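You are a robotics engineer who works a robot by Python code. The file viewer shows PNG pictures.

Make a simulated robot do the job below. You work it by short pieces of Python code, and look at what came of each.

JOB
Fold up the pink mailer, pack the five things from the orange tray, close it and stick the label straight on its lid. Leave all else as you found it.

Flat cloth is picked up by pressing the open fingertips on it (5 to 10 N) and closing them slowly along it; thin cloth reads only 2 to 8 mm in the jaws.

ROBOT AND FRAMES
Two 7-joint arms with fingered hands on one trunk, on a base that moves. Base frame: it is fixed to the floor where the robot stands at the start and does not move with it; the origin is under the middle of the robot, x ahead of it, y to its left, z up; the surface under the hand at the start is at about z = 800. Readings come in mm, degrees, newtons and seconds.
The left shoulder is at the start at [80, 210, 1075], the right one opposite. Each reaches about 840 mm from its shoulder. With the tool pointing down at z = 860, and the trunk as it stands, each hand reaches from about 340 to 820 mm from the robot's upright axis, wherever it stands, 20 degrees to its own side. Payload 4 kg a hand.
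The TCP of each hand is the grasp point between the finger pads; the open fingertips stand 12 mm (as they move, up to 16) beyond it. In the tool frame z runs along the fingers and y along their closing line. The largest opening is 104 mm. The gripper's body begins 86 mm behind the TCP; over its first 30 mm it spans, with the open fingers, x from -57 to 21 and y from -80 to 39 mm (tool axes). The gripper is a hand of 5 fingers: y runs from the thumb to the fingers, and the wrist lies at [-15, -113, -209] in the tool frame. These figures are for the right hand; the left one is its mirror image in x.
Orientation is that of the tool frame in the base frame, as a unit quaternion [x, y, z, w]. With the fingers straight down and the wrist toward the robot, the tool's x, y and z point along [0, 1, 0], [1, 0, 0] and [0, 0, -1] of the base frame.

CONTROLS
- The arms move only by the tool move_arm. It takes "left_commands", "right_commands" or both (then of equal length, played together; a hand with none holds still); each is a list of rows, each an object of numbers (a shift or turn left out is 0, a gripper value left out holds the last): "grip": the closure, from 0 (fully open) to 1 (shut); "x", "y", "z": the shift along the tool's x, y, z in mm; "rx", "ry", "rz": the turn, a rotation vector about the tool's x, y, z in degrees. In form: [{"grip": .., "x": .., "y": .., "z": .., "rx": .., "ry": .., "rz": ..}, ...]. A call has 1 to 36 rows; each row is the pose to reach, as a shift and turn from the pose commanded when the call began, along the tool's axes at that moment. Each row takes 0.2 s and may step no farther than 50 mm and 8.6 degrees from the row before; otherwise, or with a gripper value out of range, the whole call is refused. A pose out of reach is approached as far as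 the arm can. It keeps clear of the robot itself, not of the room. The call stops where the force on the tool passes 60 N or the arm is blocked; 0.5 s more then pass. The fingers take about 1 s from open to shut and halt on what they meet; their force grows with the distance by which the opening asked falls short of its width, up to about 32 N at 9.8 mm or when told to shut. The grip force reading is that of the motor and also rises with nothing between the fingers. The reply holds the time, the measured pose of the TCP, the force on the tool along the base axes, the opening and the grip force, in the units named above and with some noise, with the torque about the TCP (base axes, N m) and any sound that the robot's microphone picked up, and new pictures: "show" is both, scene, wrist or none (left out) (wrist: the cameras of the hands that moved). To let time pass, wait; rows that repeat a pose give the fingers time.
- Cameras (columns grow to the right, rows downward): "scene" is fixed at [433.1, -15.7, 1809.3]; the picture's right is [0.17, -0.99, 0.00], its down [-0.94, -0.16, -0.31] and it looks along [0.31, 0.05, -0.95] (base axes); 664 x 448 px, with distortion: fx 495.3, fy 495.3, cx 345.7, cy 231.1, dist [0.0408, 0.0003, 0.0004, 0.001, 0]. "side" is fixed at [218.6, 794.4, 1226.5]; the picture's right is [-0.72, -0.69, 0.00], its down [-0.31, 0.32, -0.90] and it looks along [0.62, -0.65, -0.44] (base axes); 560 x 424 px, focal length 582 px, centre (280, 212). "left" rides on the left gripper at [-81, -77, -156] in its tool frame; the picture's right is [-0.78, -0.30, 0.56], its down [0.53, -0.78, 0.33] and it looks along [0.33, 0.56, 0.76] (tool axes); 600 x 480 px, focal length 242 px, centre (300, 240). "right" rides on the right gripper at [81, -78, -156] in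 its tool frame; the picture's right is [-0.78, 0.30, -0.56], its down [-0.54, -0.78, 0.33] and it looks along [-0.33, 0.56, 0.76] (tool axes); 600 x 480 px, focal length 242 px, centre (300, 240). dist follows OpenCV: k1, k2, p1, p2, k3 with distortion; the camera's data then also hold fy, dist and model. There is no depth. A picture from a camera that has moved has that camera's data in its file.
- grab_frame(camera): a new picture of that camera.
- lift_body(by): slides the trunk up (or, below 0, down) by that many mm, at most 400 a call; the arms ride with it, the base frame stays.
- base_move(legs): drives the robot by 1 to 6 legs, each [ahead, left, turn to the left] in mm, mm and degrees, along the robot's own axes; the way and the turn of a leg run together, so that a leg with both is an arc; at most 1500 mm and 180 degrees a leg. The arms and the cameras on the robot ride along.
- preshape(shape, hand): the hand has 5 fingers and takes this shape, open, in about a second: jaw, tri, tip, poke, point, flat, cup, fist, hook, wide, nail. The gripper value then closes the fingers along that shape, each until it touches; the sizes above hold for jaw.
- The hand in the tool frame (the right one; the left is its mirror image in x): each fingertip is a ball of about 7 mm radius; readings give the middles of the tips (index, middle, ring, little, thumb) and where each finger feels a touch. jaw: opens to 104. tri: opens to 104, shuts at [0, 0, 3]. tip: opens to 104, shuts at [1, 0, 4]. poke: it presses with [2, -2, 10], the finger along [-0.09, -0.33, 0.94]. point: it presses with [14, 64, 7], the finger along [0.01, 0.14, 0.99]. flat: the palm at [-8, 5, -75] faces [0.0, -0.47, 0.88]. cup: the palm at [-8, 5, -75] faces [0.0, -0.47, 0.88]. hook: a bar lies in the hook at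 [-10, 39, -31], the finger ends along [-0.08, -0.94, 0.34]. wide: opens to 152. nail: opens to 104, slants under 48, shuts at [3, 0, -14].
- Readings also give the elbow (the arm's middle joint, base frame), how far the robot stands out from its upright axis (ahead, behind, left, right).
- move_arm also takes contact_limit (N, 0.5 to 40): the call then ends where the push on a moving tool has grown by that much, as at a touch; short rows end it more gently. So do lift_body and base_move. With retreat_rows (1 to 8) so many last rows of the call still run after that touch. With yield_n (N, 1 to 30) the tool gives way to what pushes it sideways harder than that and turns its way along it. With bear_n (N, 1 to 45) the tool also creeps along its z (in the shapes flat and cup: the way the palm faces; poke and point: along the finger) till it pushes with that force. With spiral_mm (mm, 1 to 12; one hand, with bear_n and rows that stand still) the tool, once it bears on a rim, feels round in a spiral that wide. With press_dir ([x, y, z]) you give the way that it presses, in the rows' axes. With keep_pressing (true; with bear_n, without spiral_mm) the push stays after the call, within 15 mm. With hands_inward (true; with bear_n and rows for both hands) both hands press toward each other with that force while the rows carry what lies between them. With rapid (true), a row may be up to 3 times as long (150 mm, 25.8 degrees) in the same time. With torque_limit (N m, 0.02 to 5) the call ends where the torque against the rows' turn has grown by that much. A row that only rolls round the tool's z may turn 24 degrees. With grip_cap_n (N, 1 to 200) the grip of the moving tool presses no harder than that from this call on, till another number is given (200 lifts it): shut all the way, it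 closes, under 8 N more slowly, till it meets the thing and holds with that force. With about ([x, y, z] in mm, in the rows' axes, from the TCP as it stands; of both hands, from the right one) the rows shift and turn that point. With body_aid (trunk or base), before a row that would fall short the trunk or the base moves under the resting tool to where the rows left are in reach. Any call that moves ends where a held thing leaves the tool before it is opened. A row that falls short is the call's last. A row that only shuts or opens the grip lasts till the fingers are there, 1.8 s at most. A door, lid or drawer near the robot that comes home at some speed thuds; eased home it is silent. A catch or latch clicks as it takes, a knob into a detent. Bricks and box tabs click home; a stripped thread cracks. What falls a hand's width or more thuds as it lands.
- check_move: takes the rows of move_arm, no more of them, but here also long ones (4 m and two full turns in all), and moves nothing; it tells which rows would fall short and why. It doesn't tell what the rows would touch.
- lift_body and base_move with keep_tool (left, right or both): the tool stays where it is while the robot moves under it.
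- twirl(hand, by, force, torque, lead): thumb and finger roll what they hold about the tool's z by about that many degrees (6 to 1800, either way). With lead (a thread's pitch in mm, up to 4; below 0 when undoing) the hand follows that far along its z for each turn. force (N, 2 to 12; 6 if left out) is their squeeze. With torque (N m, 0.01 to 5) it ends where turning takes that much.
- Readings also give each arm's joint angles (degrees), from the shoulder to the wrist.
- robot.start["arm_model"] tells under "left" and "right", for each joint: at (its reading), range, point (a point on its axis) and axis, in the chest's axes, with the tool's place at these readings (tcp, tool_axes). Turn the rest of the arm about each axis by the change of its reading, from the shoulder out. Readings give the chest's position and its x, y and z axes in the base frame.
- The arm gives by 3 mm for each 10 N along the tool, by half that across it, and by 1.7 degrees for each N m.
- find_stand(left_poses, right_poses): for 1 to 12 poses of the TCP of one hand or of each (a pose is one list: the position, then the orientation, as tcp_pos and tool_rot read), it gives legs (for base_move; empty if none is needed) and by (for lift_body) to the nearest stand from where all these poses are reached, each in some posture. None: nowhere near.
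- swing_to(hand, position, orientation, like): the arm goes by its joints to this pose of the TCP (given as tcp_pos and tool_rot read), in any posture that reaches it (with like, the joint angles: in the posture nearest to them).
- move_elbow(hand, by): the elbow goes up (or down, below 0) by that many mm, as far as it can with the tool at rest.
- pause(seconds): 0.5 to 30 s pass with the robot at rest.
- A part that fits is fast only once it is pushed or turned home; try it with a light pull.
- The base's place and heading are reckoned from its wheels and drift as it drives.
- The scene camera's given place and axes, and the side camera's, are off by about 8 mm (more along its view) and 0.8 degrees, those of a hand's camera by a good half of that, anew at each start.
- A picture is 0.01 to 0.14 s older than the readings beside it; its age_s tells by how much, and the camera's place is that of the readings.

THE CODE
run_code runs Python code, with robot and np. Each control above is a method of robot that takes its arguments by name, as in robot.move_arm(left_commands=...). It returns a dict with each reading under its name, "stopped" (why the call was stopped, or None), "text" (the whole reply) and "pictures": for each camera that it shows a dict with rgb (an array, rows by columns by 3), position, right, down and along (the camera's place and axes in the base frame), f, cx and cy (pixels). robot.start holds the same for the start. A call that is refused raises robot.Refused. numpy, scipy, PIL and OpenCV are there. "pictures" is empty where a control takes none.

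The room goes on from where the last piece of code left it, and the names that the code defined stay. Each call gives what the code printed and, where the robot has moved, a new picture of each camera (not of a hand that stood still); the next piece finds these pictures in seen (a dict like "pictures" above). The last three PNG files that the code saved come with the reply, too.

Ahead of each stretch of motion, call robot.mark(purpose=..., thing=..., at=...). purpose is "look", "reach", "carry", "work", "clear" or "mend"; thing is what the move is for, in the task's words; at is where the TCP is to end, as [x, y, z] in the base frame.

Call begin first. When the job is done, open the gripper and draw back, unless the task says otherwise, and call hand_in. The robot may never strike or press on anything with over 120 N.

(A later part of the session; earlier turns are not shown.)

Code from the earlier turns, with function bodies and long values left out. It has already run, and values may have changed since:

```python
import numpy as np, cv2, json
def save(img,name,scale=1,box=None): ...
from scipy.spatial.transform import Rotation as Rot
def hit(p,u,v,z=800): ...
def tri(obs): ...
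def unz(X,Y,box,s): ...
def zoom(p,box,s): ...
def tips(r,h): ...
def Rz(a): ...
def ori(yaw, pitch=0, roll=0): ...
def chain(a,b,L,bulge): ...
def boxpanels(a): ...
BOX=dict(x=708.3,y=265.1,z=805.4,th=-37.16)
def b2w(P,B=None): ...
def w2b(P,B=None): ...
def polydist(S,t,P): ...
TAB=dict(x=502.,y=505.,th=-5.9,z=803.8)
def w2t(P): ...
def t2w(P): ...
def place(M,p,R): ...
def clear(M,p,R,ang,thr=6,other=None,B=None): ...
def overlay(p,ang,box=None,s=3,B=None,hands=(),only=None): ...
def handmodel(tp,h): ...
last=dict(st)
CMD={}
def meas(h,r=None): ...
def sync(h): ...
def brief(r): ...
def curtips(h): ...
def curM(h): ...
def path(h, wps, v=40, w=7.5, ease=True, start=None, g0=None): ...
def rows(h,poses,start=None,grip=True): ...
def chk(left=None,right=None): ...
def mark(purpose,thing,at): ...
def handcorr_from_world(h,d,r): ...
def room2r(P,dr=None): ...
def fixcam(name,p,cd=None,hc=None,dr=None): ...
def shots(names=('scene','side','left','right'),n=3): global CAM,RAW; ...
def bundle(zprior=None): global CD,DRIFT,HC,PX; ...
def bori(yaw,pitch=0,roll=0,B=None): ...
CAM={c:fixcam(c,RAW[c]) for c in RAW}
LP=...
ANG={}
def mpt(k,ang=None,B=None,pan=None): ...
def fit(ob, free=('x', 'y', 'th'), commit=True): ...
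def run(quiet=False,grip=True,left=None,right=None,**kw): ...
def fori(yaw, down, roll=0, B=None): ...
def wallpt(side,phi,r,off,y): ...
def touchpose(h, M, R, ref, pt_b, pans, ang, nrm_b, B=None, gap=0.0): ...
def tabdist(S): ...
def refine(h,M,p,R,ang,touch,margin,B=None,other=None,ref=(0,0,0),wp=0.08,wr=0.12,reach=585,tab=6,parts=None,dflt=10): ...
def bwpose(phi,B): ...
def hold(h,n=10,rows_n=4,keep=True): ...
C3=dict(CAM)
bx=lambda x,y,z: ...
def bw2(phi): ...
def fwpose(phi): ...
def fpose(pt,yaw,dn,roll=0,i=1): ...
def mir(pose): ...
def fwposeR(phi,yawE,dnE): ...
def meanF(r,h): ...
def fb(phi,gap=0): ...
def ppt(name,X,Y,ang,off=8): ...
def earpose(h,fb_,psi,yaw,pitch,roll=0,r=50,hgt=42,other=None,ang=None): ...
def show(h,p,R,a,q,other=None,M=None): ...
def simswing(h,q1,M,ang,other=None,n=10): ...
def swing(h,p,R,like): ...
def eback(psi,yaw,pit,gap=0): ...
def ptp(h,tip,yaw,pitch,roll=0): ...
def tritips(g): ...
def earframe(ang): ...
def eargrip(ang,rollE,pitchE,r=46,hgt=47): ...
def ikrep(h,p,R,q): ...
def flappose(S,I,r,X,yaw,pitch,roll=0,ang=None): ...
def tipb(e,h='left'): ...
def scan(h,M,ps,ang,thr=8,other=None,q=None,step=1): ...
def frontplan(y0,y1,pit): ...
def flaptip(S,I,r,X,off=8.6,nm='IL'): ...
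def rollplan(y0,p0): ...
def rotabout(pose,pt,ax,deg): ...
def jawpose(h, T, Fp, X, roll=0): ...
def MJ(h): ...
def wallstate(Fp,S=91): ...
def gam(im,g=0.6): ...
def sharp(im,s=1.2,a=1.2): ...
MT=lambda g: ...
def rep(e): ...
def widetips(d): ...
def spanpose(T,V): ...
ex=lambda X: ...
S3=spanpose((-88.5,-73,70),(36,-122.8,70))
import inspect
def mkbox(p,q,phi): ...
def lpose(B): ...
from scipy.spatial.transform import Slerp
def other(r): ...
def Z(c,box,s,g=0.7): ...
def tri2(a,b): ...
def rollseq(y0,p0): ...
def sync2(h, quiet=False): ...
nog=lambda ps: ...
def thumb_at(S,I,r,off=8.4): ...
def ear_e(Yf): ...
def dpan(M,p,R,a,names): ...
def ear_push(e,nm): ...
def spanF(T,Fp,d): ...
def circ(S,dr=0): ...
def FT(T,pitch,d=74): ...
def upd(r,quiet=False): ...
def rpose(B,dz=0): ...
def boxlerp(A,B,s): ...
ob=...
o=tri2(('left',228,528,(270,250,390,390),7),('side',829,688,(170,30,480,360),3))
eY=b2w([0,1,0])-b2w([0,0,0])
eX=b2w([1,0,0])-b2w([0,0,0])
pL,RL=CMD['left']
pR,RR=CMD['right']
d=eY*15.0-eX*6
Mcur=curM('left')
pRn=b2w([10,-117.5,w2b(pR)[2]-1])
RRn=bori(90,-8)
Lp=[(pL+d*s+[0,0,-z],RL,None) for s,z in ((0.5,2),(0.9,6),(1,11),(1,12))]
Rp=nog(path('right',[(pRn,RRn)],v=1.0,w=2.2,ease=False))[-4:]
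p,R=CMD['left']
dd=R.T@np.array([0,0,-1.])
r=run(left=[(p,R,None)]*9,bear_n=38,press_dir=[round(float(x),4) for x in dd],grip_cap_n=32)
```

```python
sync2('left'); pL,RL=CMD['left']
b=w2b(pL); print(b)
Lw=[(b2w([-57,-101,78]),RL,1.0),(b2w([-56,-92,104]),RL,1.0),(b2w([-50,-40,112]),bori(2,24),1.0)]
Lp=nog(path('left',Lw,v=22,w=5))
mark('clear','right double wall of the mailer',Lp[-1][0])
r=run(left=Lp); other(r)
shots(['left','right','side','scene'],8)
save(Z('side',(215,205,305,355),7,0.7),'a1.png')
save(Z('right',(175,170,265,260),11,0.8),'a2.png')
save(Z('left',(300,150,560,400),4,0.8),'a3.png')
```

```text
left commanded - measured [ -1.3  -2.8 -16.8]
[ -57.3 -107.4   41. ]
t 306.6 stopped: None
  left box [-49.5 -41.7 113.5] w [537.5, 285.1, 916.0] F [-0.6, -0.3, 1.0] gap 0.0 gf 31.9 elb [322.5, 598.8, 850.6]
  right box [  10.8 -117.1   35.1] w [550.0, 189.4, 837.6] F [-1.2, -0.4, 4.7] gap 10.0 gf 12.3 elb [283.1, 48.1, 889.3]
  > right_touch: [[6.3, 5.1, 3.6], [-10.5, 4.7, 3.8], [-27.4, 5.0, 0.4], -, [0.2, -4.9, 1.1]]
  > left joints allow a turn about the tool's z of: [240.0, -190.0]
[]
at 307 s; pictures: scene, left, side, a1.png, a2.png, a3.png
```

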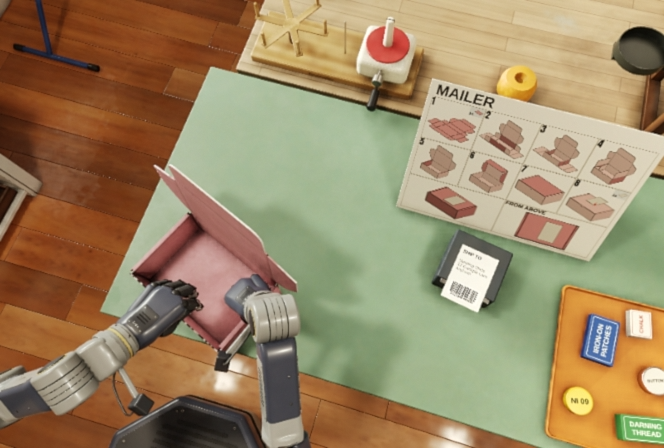

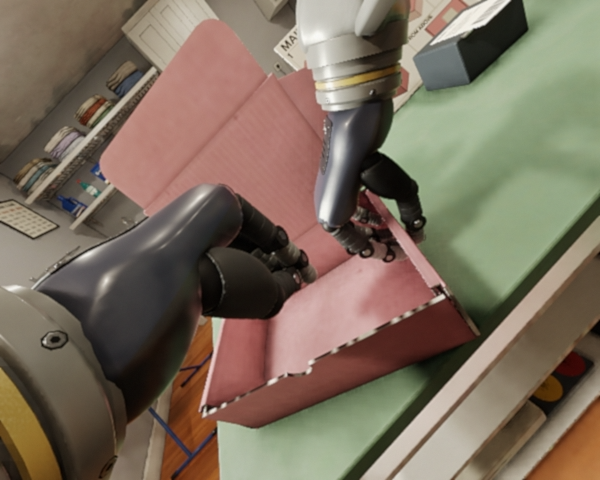

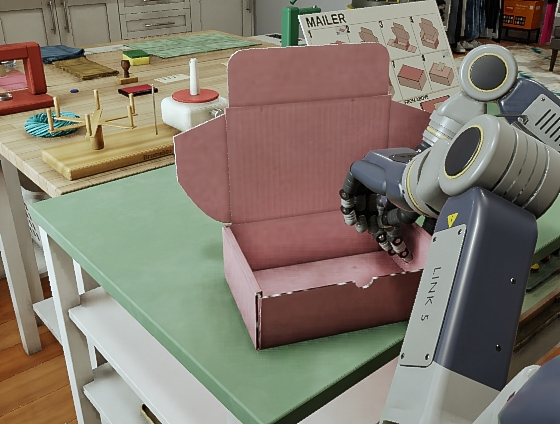

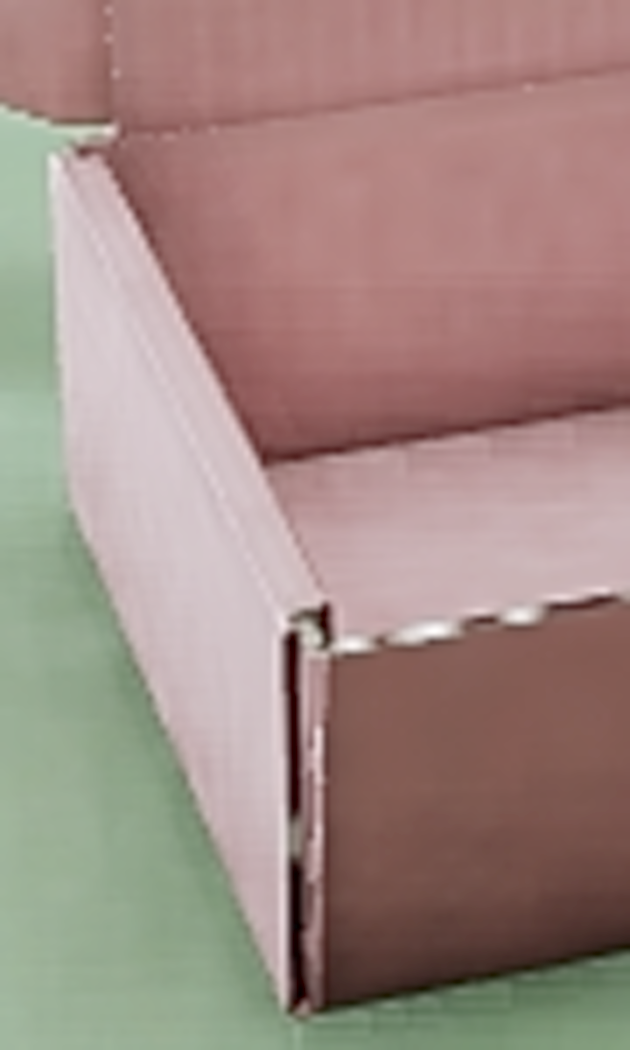

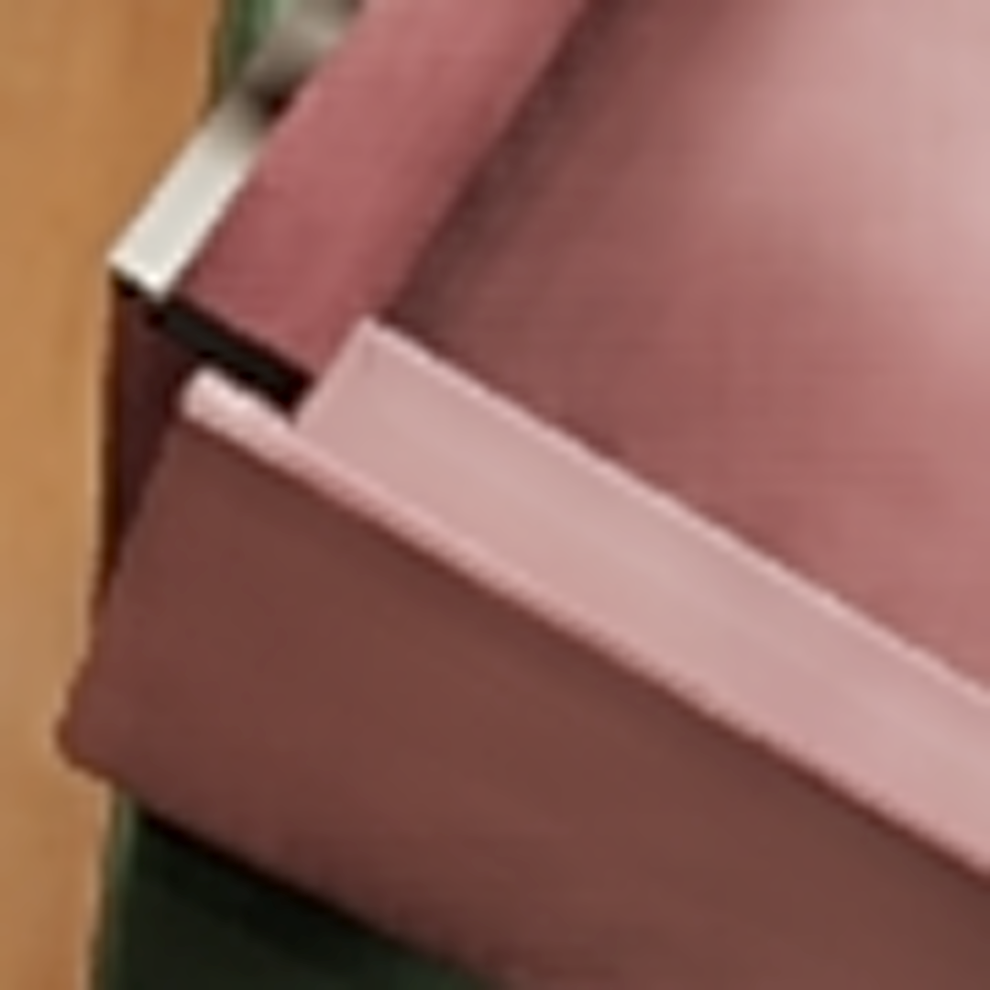

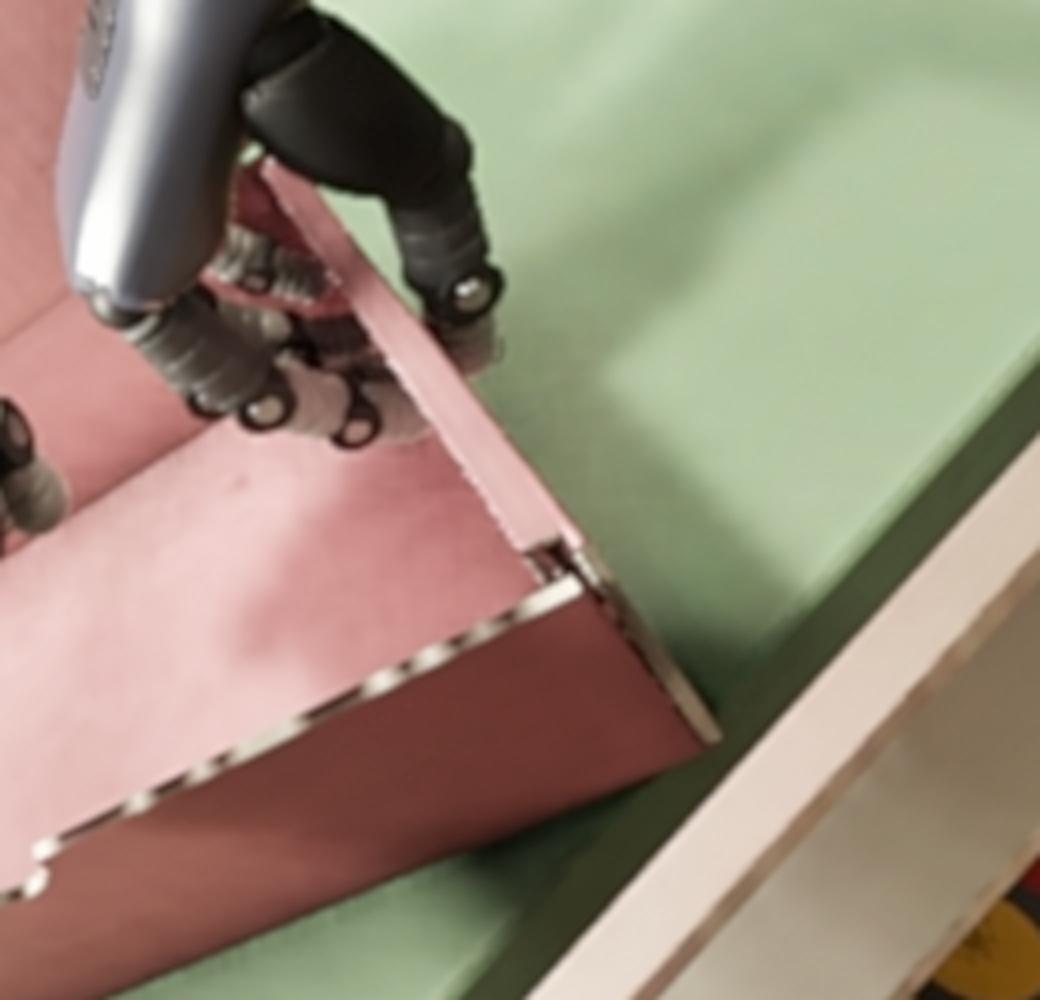

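```python
save(Z('left',(415,270,465,310),20,0.8),'a3.png')
save(Z('side',(245,280,275,305),36,0.7),'a1.png')
save(Z('right',(300,0,450,200),5,0.6),'a2.png')
for nm,a_,b_ in [('spine inner',(370,318),(520,550)),('spine outer',(295,415),(563,538)),('side top',(188,395),(578,548)),('fR',(112,262),(583,585))]:
    o=tri2(('right',*a_,(175,170,265,260),11),('left',*b_,(300,150,560,400),4)); print(nm,w2b(o[0]),np.round(o[1],1).tolist())
```

```text
spine inner [ -72.5 -115.9   69.1] [[1.6, -0.9], [1.6, 0.1]]
spine outer [ -72.9 -122.    68. ] [[0.9, -0.5], [0.9, 0.1]]
side top [ -76.7 -123.6   68.9] [[2.2, -1.2], [2.1, 0.1]]
fR [ -82.7 -120.8   69.1] [[1.3, -0.7], [1.2, 0.1]]
at 307 s; pictures: a3.png, a1.png, a2.png
```

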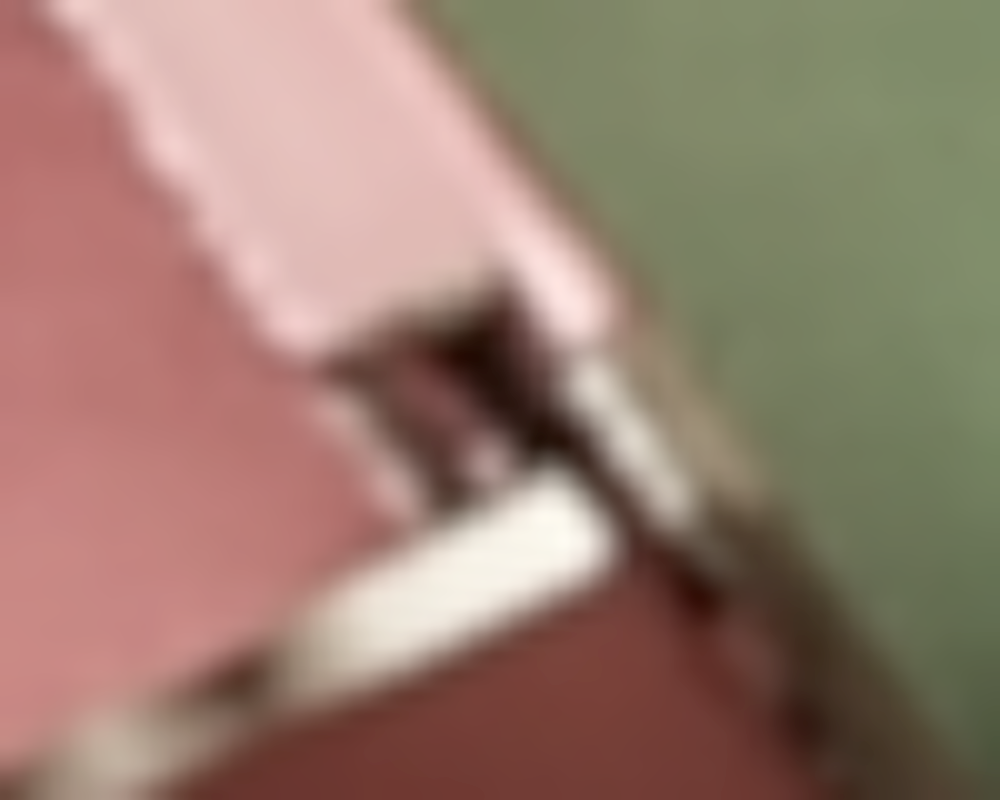

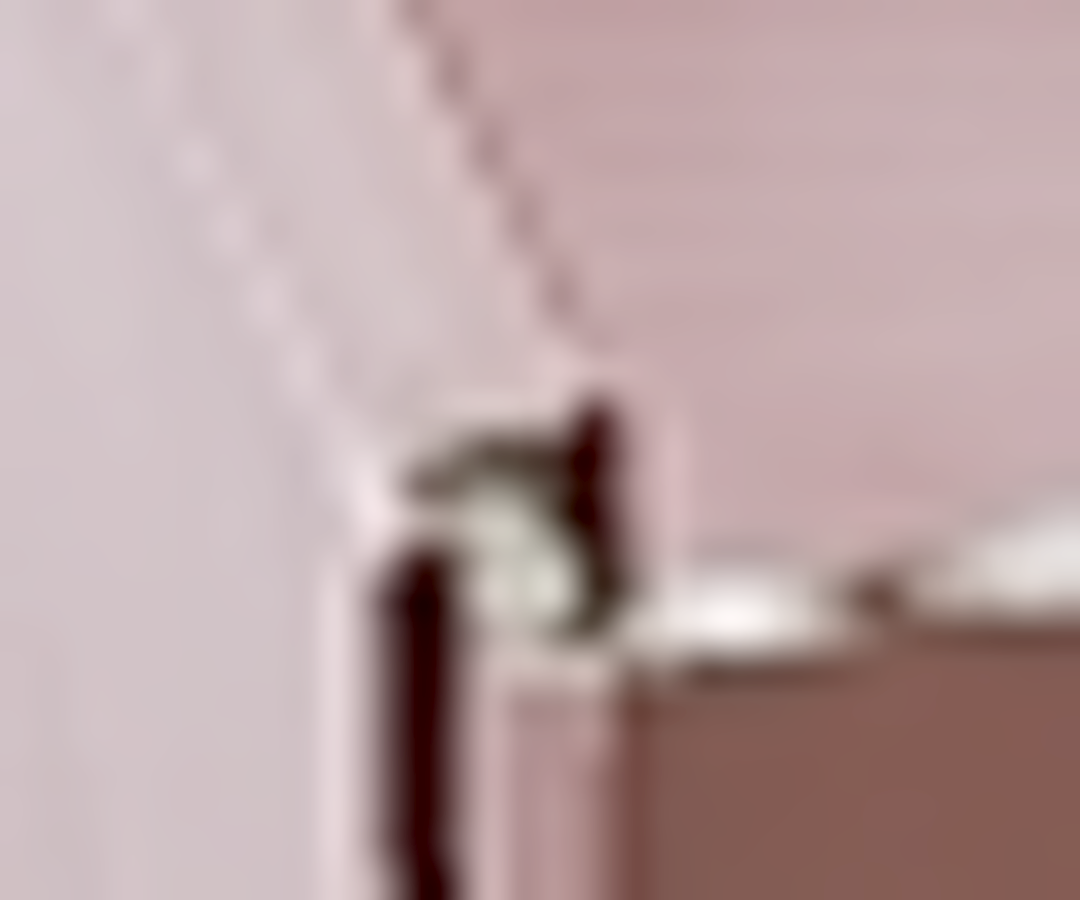

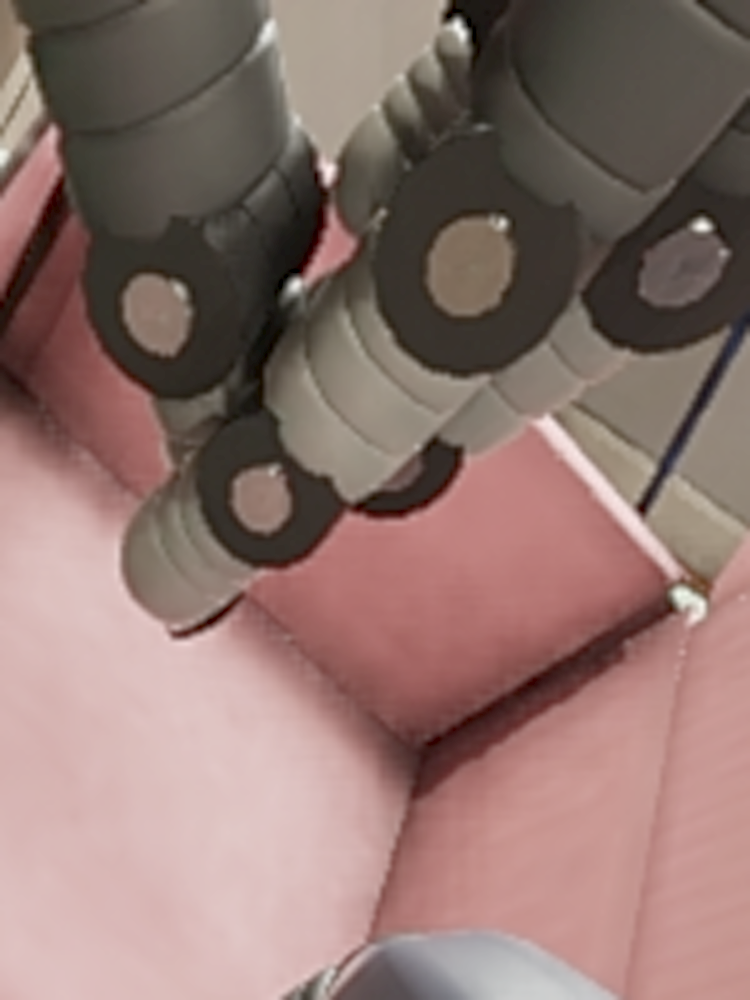

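```python
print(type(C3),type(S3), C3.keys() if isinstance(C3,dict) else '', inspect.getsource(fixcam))
save(zoom(CAM['scene'],(420,220,520,320),9),'a1.png')
sp=C3['side'] if 'side' in C3 else C3
save(zoom(sp,(420,100,520,190),9),'a2.png')
save(zoom(CAM['left'],(400,0,540,100),7),'a3.png')
```

```text
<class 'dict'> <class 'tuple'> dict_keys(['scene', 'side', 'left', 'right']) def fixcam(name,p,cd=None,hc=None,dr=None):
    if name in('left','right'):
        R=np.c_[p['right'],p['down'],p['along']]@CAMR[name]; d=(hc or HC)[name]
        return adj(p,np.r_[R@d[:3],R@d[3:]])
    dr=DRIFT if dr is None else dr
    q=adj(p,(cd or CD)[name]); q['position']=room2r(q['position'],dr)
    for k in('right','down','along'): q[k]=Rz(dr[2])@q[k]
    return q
at 307 s; pictures: a1.png, a2.png, a3.png
```

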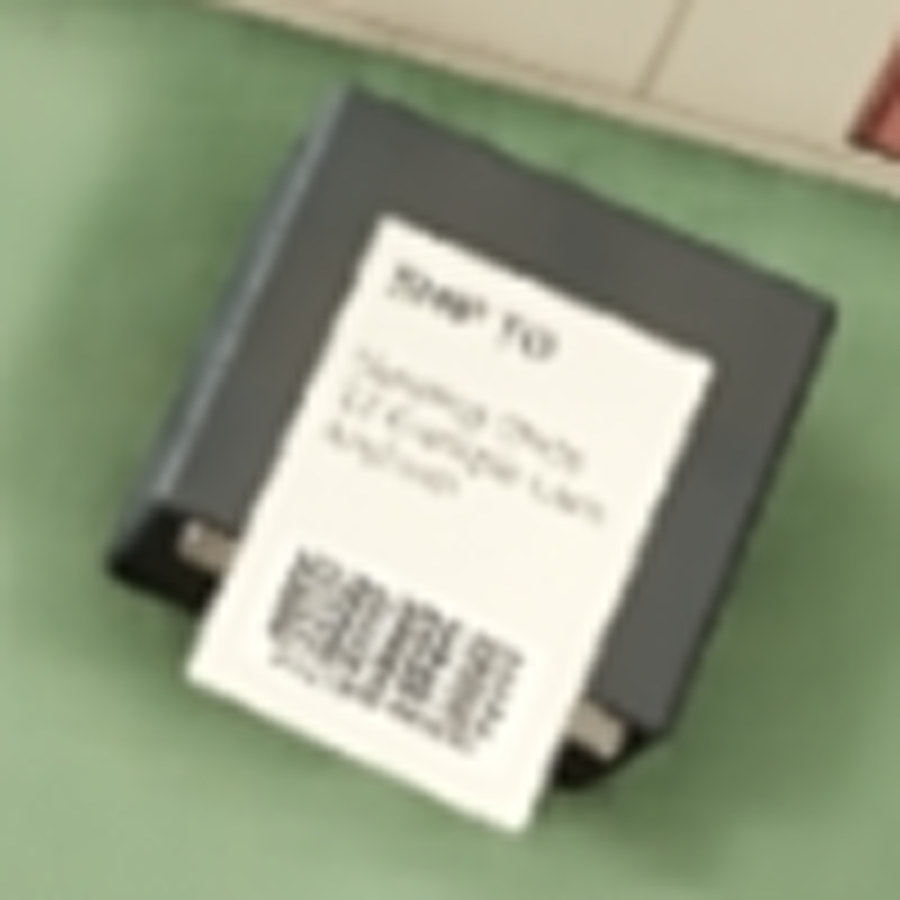

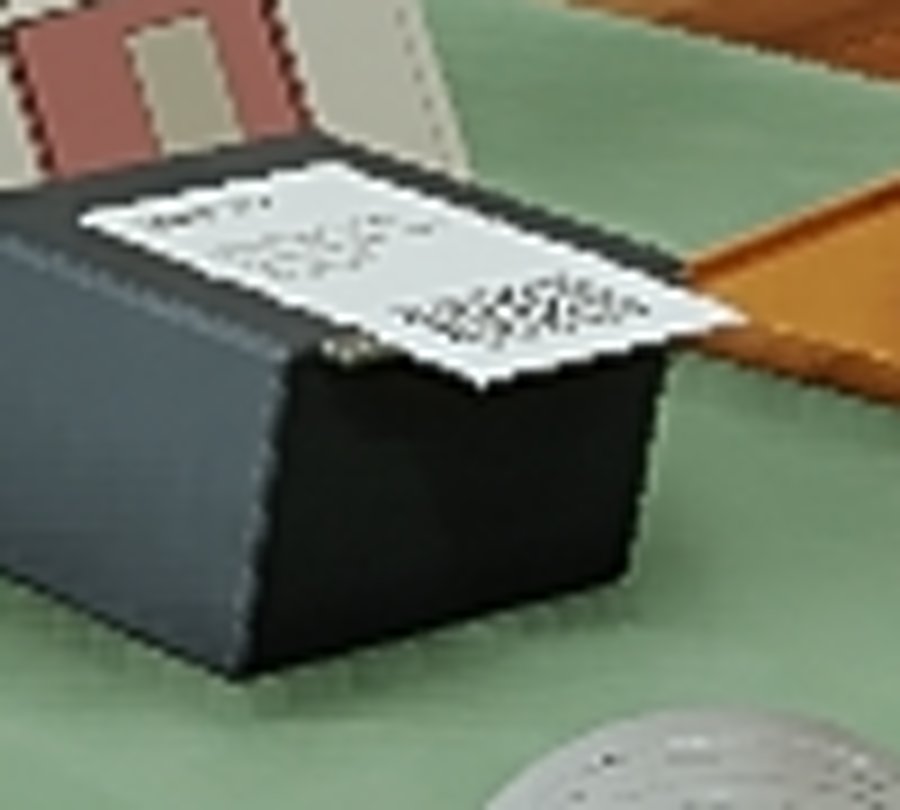

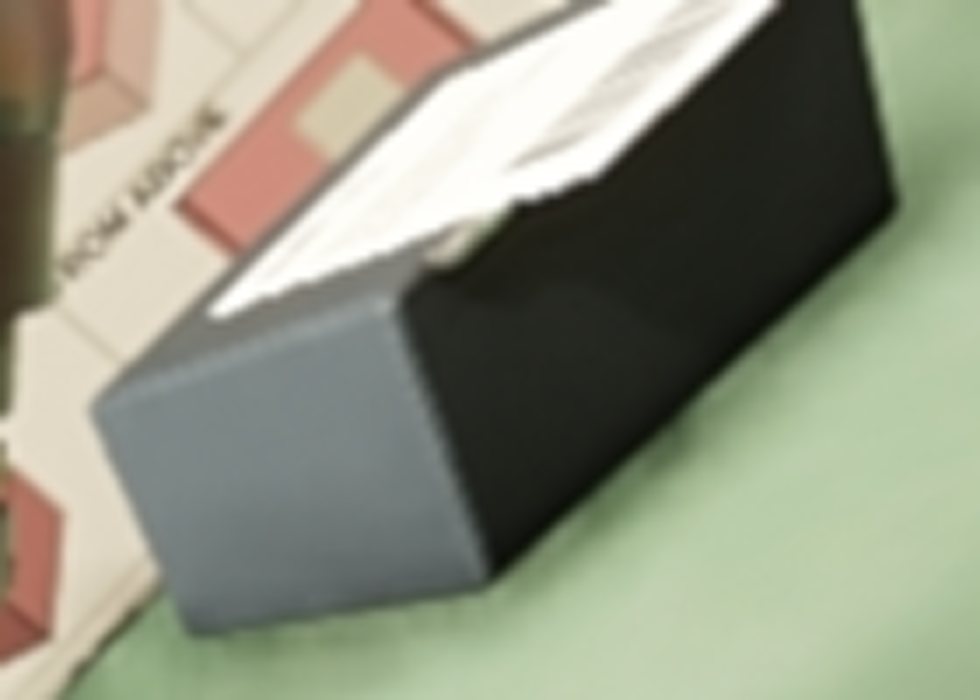

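```python
bs=(420,220,520,320); bd=(420,100,520,190)
LAB={}
for nm,a_,b_ in [('BL',(383,213),(77,217)),('BR',(716,362),(338,160)),('FL',(185,675),(482,390)),('FR',(522,835),(752,320)),('dFLtop',(155,497),(288,352)),('dFLbot',(106,572),(238,682)),('dBRtop',(838,305),(315,130))]:
    o=tri([(CAM['scene'],*unz(*a_,bs,9)),(sp,*unz(*b_,bd,9))]); LAB[nm]=o[0]; print(nm,np.round(o[0],1),np.round(o[1],1).tolist())
v=LAB['BL']-LAB['FL']; w_=LAB['BR']-LAB['FR']; print(np.linalg.norm(v),np.linalg.norm(w_),np.linalg.norm(LAB['FL']-LAB['FR']),np.linalg.norm(LAB['BL']-LAB['BR']),np.degrees(np.arctan2(v[1],v[0])),np.degrees(np.arctan2(w_[1],w_[0])))
save(zoom(CAM['scene'],(540,270,664,448),6),'a1.png')
save(zoom(sp,(480,90,560,170),11),'a2.png')
```

```text
BL [ 758.6 -194.6  875.7] [[-0.1, -0.2], [0.2, 0.1]]
BR [ 737.2 -269.2  876.7] [[-0.1, -0.2], [0.2, 0.1]]
FL [ 648.5 -164.3  872.5] [[-0.1, -0.3], [0.3, 0.1]]
FR [ 626.7 -238.   874.4] [[-0.1, -0.2], [0.2, 0.1]]
dFLtop [ 685.6 -153.2  874. ] [[-0.0, -0.1], [0.1, 0.1]]
dFLbot [ 685.8 -154.1  801.2] [[-0.1, -0.3], [0.3, 0.1]]
dBRtop [ 756.2 -295.   873.7] [[-0.1, -0.3], [0.3, 0.1]]
114.27354680694386 114.86716505797487 76.8788950519304 77.6289517422323 -15.377202973937575 -15.76547522089515
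at 307 s; pictures: a1.png, a2.png
```

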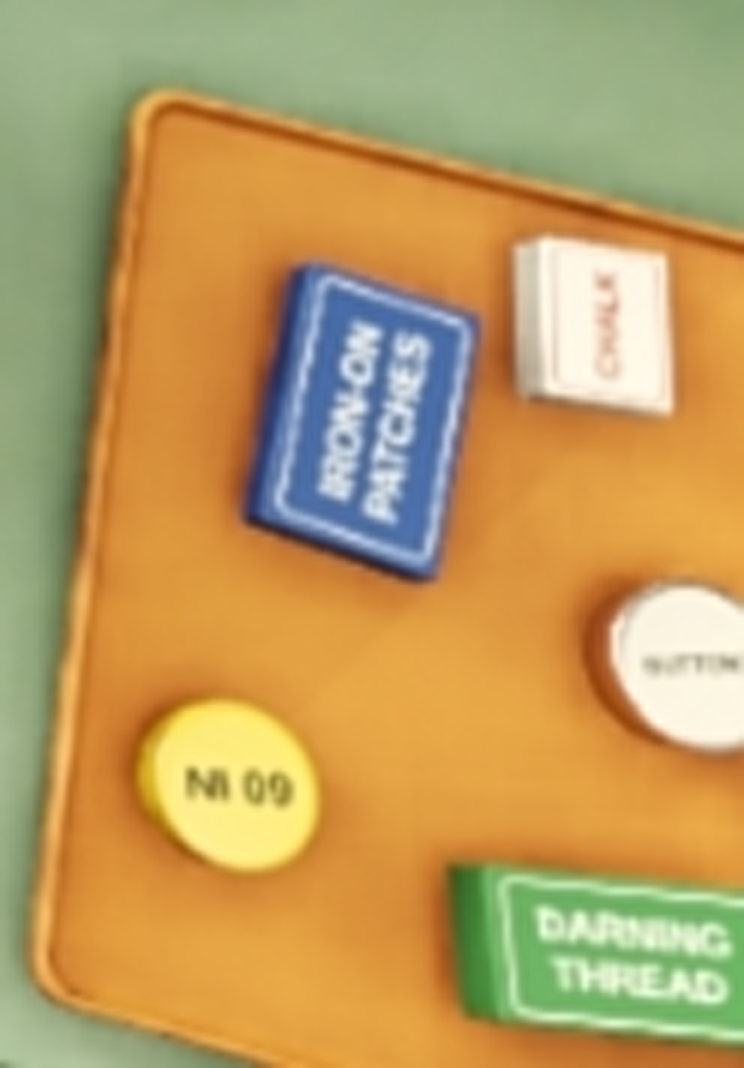

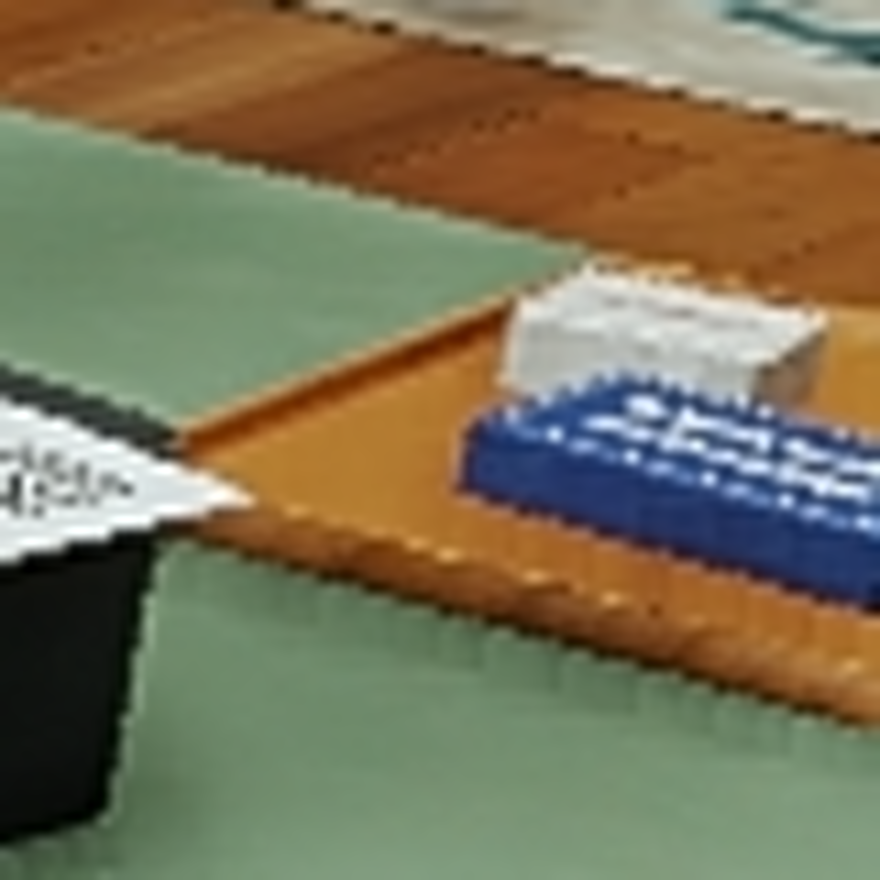

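```python
sync2('right'); sync('left')
pRm,RRm=meas('right'); BOX0=dict(BOX); BOX0['th']+=0.8
relpR=w2b(pRm,BOX0); relRR=Rz(BOX0['th']).T@RRm; print(relpR)
B3=mkbox(112,335,0)
N=11; ss=(1-np.cos(np.linspace(0,np.pi,N+1)))/2; ss=0.6*ss+0.4*np.linspace(0,1,N+1)
e0=rpose(BOX0,0.8); e1=rpose(B3,0.8); slr=Slerp([0,1],Rot.from_matrix([e0[1],e1[1]]))
Rp=[(e0[0],e0[1],1.0)]+[(e0[0]+(e1[0]-e0[0])*s,slr(min(1,s*1.1)).as_matrix(),1.0) for s in ss[1:]]
def rob(x,y,z): 
    X,Y,H=last['robot x, y, heading']; return np.array([X,Y,0])+Rz(H)@np.array([x,y,z])
park=(rob(400,320,990),ori(-5.7-25,25))
Lp=path('left',[(np.array([520,380,950.]),ori(-30,24),0.9),(park[0],park[1],0.4)],v=40,w=5,g0=1.0)
print(len(Lp),len(Rp),e1[0])
chk(left=Lp,right=Rp)
mark('carry','pink mailer: slide it square onto the table, nearer the tray',e1[0])
r=run(left=Lp,right=Rp,grip_cap_n=28); other(r)
if not r['bad']: BOX.update(B3)
shots(['left','right','side','scene'],8)
save(overlay(CAM['side'],ANG,(230,20,540,330),3),'a3.png')
save(overlay(CAM['scene'],ANG,(170,180,400,380),4),'a1.png')
save(Z('right',(280,0,470,200),5,0.6),'a2.png')
```

```text
right commanded - measured [-0.6 -0.  -1. ]
[   9.2 -117.2   35.1]
12 12 [580.9  45.5 838.4]
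check: every row is in reach
left fingertips at the last pose, as now bent (base frame): [[525.0, 675.0, 989.0], [536.0, 692.0, 989.0], [544.0, 704.0, 993.0], [549.0, 720.0, 1004.0], [532.0, 682.0, 995.0]]
right fingertips at the last pose, as now bent (base frame): [[575.0, 54.0, 834.0], [591.0, 54.0, 833.0], [607.0, 53.0, 837.0], [623.0, 52.0, 848.0], [579.0, 35.0, 837.0]]
t 310.2 stopped: None
  left box [-264.3  292.7  189.1] w [527.3, 682.4, 991.6] F [0.2, 1.1, 0.6] gap 61.7 gf 0.0 elb [276.0, 718.4, 858.4]
  right box [ 111.1 -221.1   35.7] w [581.8, 48.4, 838.2] F [0.1, 1.7, 3.8] gap 6.8 gf 28.1 elb [308.4, -4.7, 950.3]
  > right_touch: [[5.9, 7.4, 3.8], [-9.7, 5.1, 3.9], [-25.5, 1.9, -1.0], -, [0.8, -3.3, 0.7]]
  > left joints allow a turn about the tool's z of: [180.0, -60.0]
  > right joints allow a turn about the tool's z of: [280.0, -100.0]
[]
at 310 s; pictures: scene, right, left, side, a3.png, a1.png, a2.png
```

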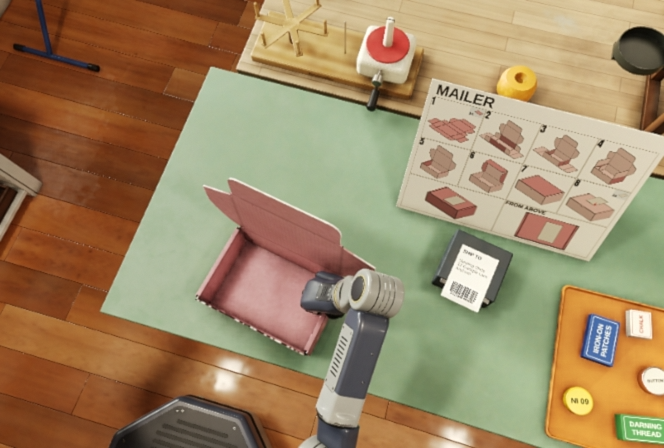

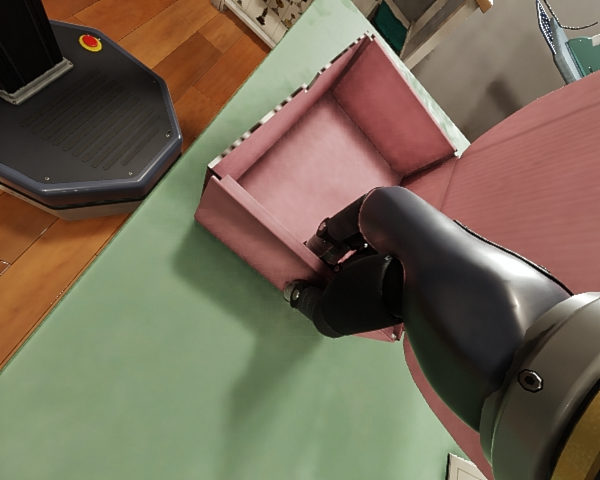

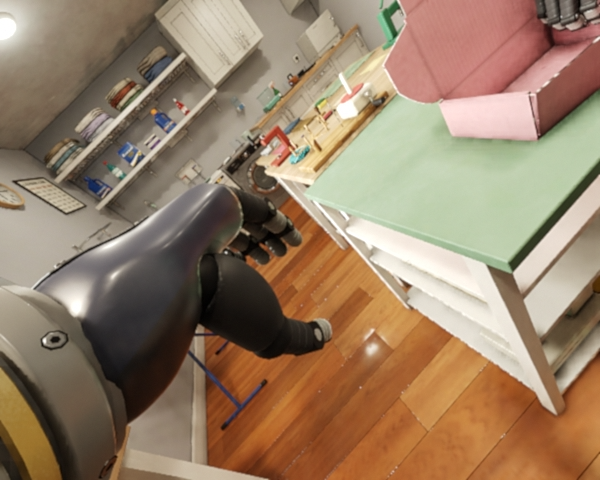

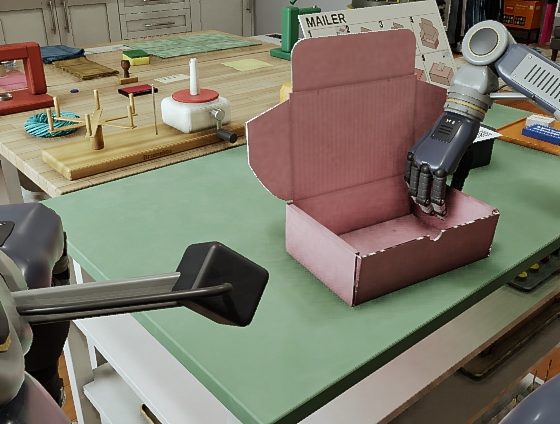

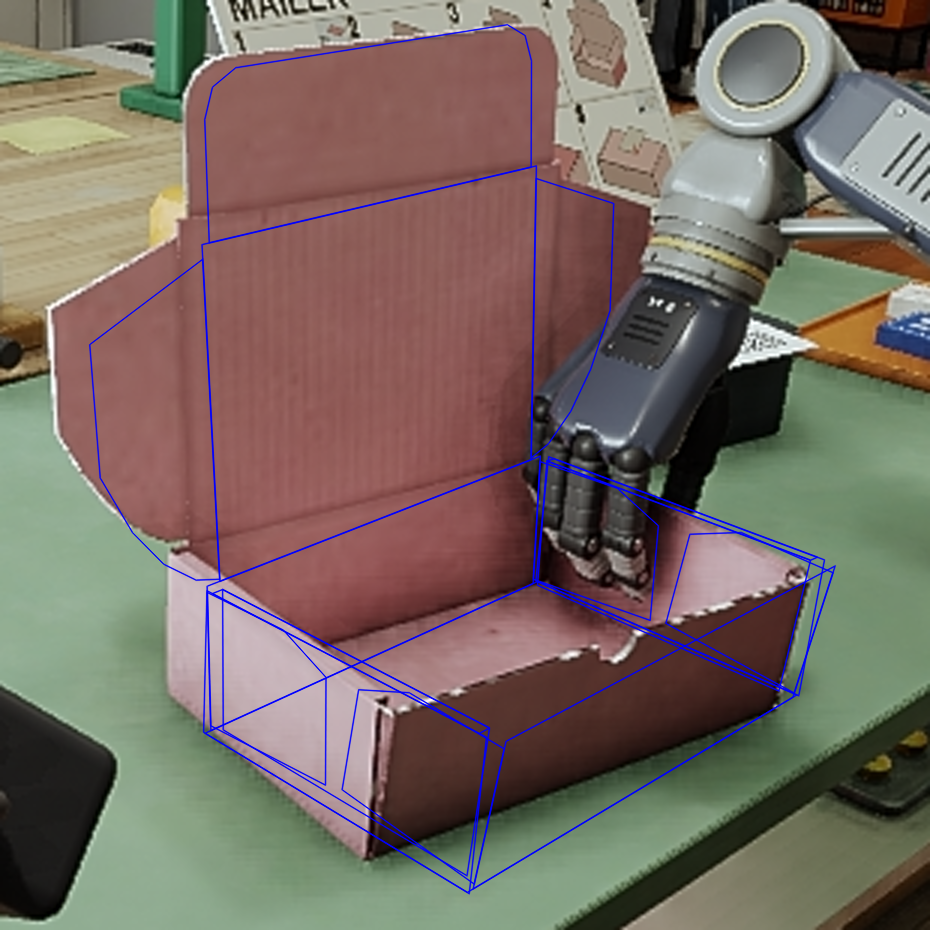

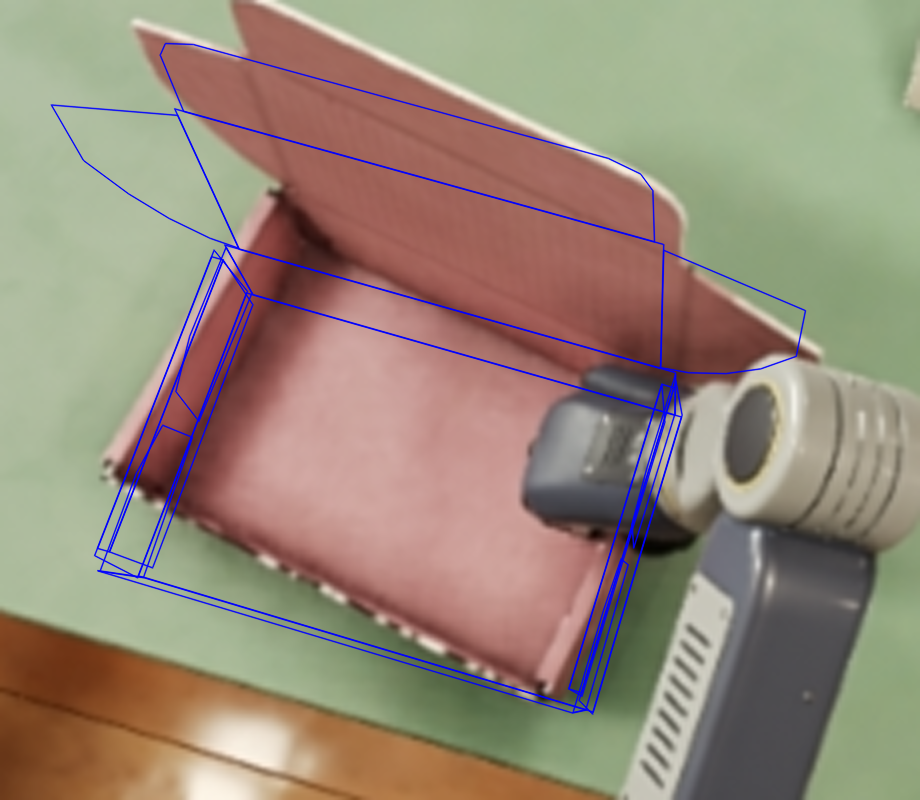

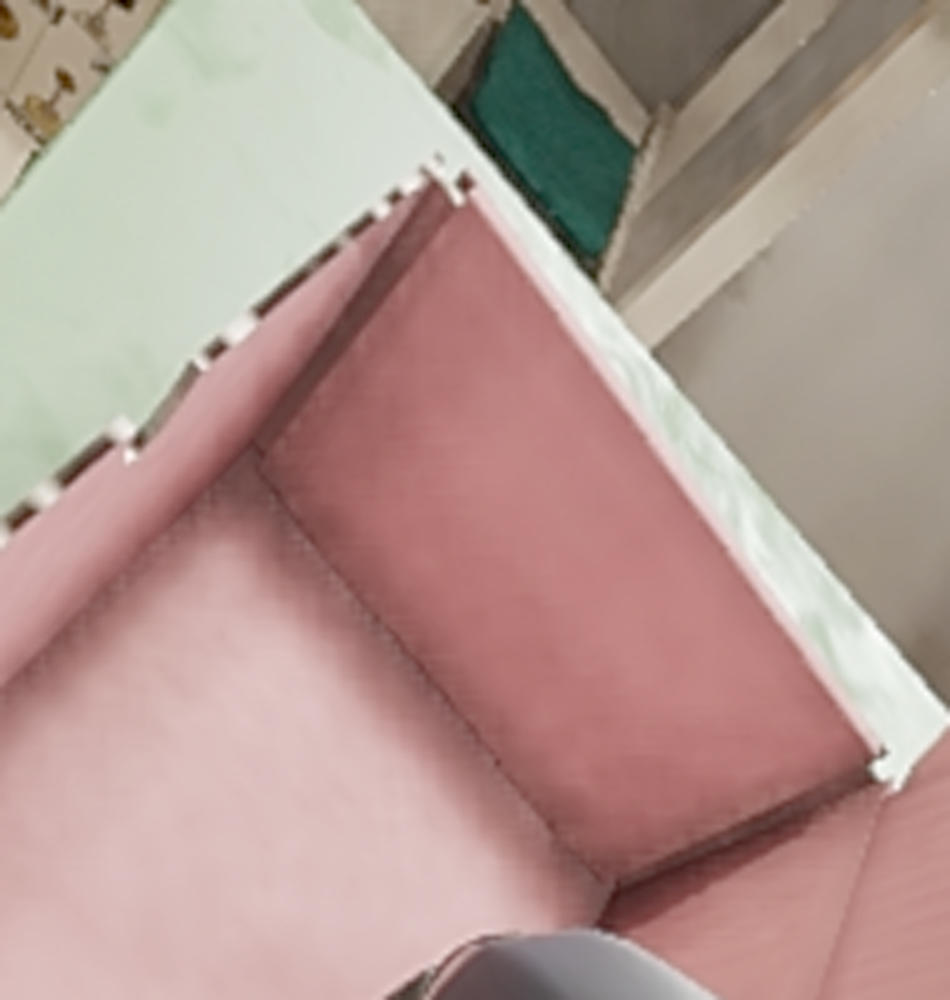

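```python
ob=[('side',(230,20,540,330),3,dict(fL=(392,712),fR=(806,578),aLF=(368,859),aRF=(778,707),oLB=(170,552),aLB=(170,692),wL=(50,309),oLF=(378,702))),
    ('scene',(170,180,400,380),4,dict(wL=(134,22),oLF=(103,463),wR=(820,352),fR=(547,697),fL=(105,477)))]
ANG.update(SR=90,IR=180,pR=90,SL=90)
fit(ob,free=('x','y','th','F','B','lid'),commit=True)
print(w2t(b2w([0,0,0])),BOX['th']-TAB['th'])
sync2('right'); pR,RR=CMD['right']; b=w2b(pR); print(b, np.round([w2b(t) for t in tips(last,'right')]))
app=(rob(380,-540,945),ori(-5.6+8,15))
Rw=[(b2w(b+[0,0,4]),RR,0.74),(b2w(b+[-4,0,40]),RR,0.62),(b2w(b+[-14,-8,82]),bori(84,-3),0.5),(np.array([500,-70,950.]),ori(45,6),0.35),(app[0],app[1],0.25)]
Rp=path('right',Rw,v=40,w=7.5,g0=0.95)
print(len(Rp))
scan('right',MJ('right'),Rp,ANG,4,step=3)
chk(right=Rp)
```

```text
{'x': 603.6, 'y': 163.0, 'th': -16.1, 'F': 85.8, 'B': 94.7, 'lid': -15.7} res {'si:aLB': (-0.4, -1.5), 'sc:wL': (-1.7, 0.1), 'sc:fR': (-3.0, -0.1)}
[131.7 333.    1.7] -10.169497771997024
right commanded - measured [-1.5 -2.7 -0.5]
[  10.  -119.2   35.2] [[   4. -107.   30.]
 [  19. -106.   31.]
 [  35. -106.   37.]
 [  51. -100.   46.]
 [  11. -125.   35.]]
15
0 [10, -119, 37] [51, 69, -69, 63, 90, -94, -79]  SR-th2:2 PR-th2:3 IR-ff3:1
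3 [-1, -124, 103] [59, 80, -75, 71, 105, -88, -67]  
6 [-23, -206, 136] [76, 76, -67, 77, 105, -88, -58]  
9 [-48, -285, 146] [87, 66, -55, 82, 95, -90, -51]  
12 [-70, -343, 144] [88, 52, -35, 89, 76, -95, -43]  
check: every row is in reach
right fingertips at the last pose, as now bent (base frame): [[433.0, -167.0, 944.0], [431.0, -182.0, 944.0], [429.0, -198.0, 949.0], [428.0, -215.0, 959.0], [414.0, -170.0, 941.0]]
at 310 s; pictures: scene, side
```

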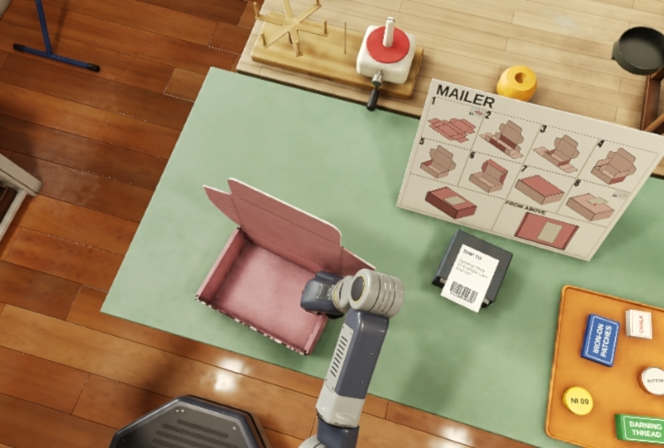

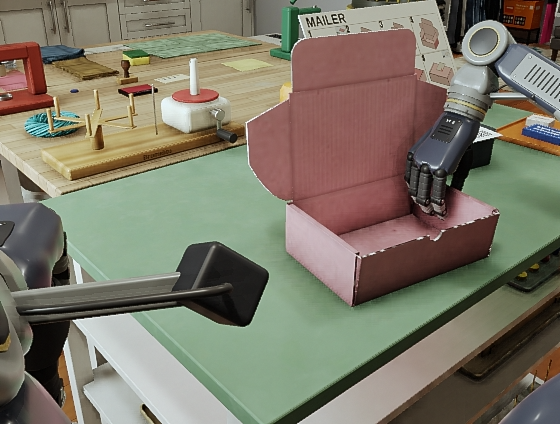

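```python
ANG.update(B=86,lid=-2.5,F=84.5)
mark('clear','right wall of the mailer',app[0])
r=run(right=Rp); other(r)
if not r['bad']:
    mark('reach','green box of darning thread in the orange tray',[415,-545,945])
    r=upd(robot.base_move(legs=[[30,-371,0]])); print(r['robot x, y, heading'],r['chest position'])
    sync('left'); sync('right'); ch=np.array(last['chest position']); hdg=last['robot x, y, heading'][2]
    shots(['left','right','side','scene'],6)
    save(Z('right',(0,0,600,480),2,0.9),'a2.png')
```

```text
t 314.4 stopped: None
  left box [-216.7  475.3  189.5] w [527.0, 679.7, 992.0] F [-0.3, 0.1, 0.5] gap 61.7 gf 0.0 elb [275.6, 718.7, 861.8]
  right box [ -81.2 -371.7  142.3] w [422.7, -171.7, 944.8] F [-0.1, 0.1, 0.1] gap 79.9 gf 0.0 elb [110.6, -23.6, 914.3]
  > right joints allow a turn about the tool's z of: [100.0, -140.0]
[]
t 317.1 stopped: None
  left box [-119.3  115.4  189.6] w [520.9, 306.9, 992.1] F [-0.3, -0.1, -0.2] gap 61.7 gf 0.0 elb [271.2, 344.5, 857.6]
  right box [  16.3 -732.2  141.2] w [416.6, -545.1, 943.7] F [0.0, 0.7, 1.6] gap 79.9 gf 0.0 elb [107.4, -397.6, 913.2]
[90.6, 25.4, -5.7] [89.1, 26.9, 1124.1]
at 317 s; pictures: scene, right, left, side, a2.png
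```

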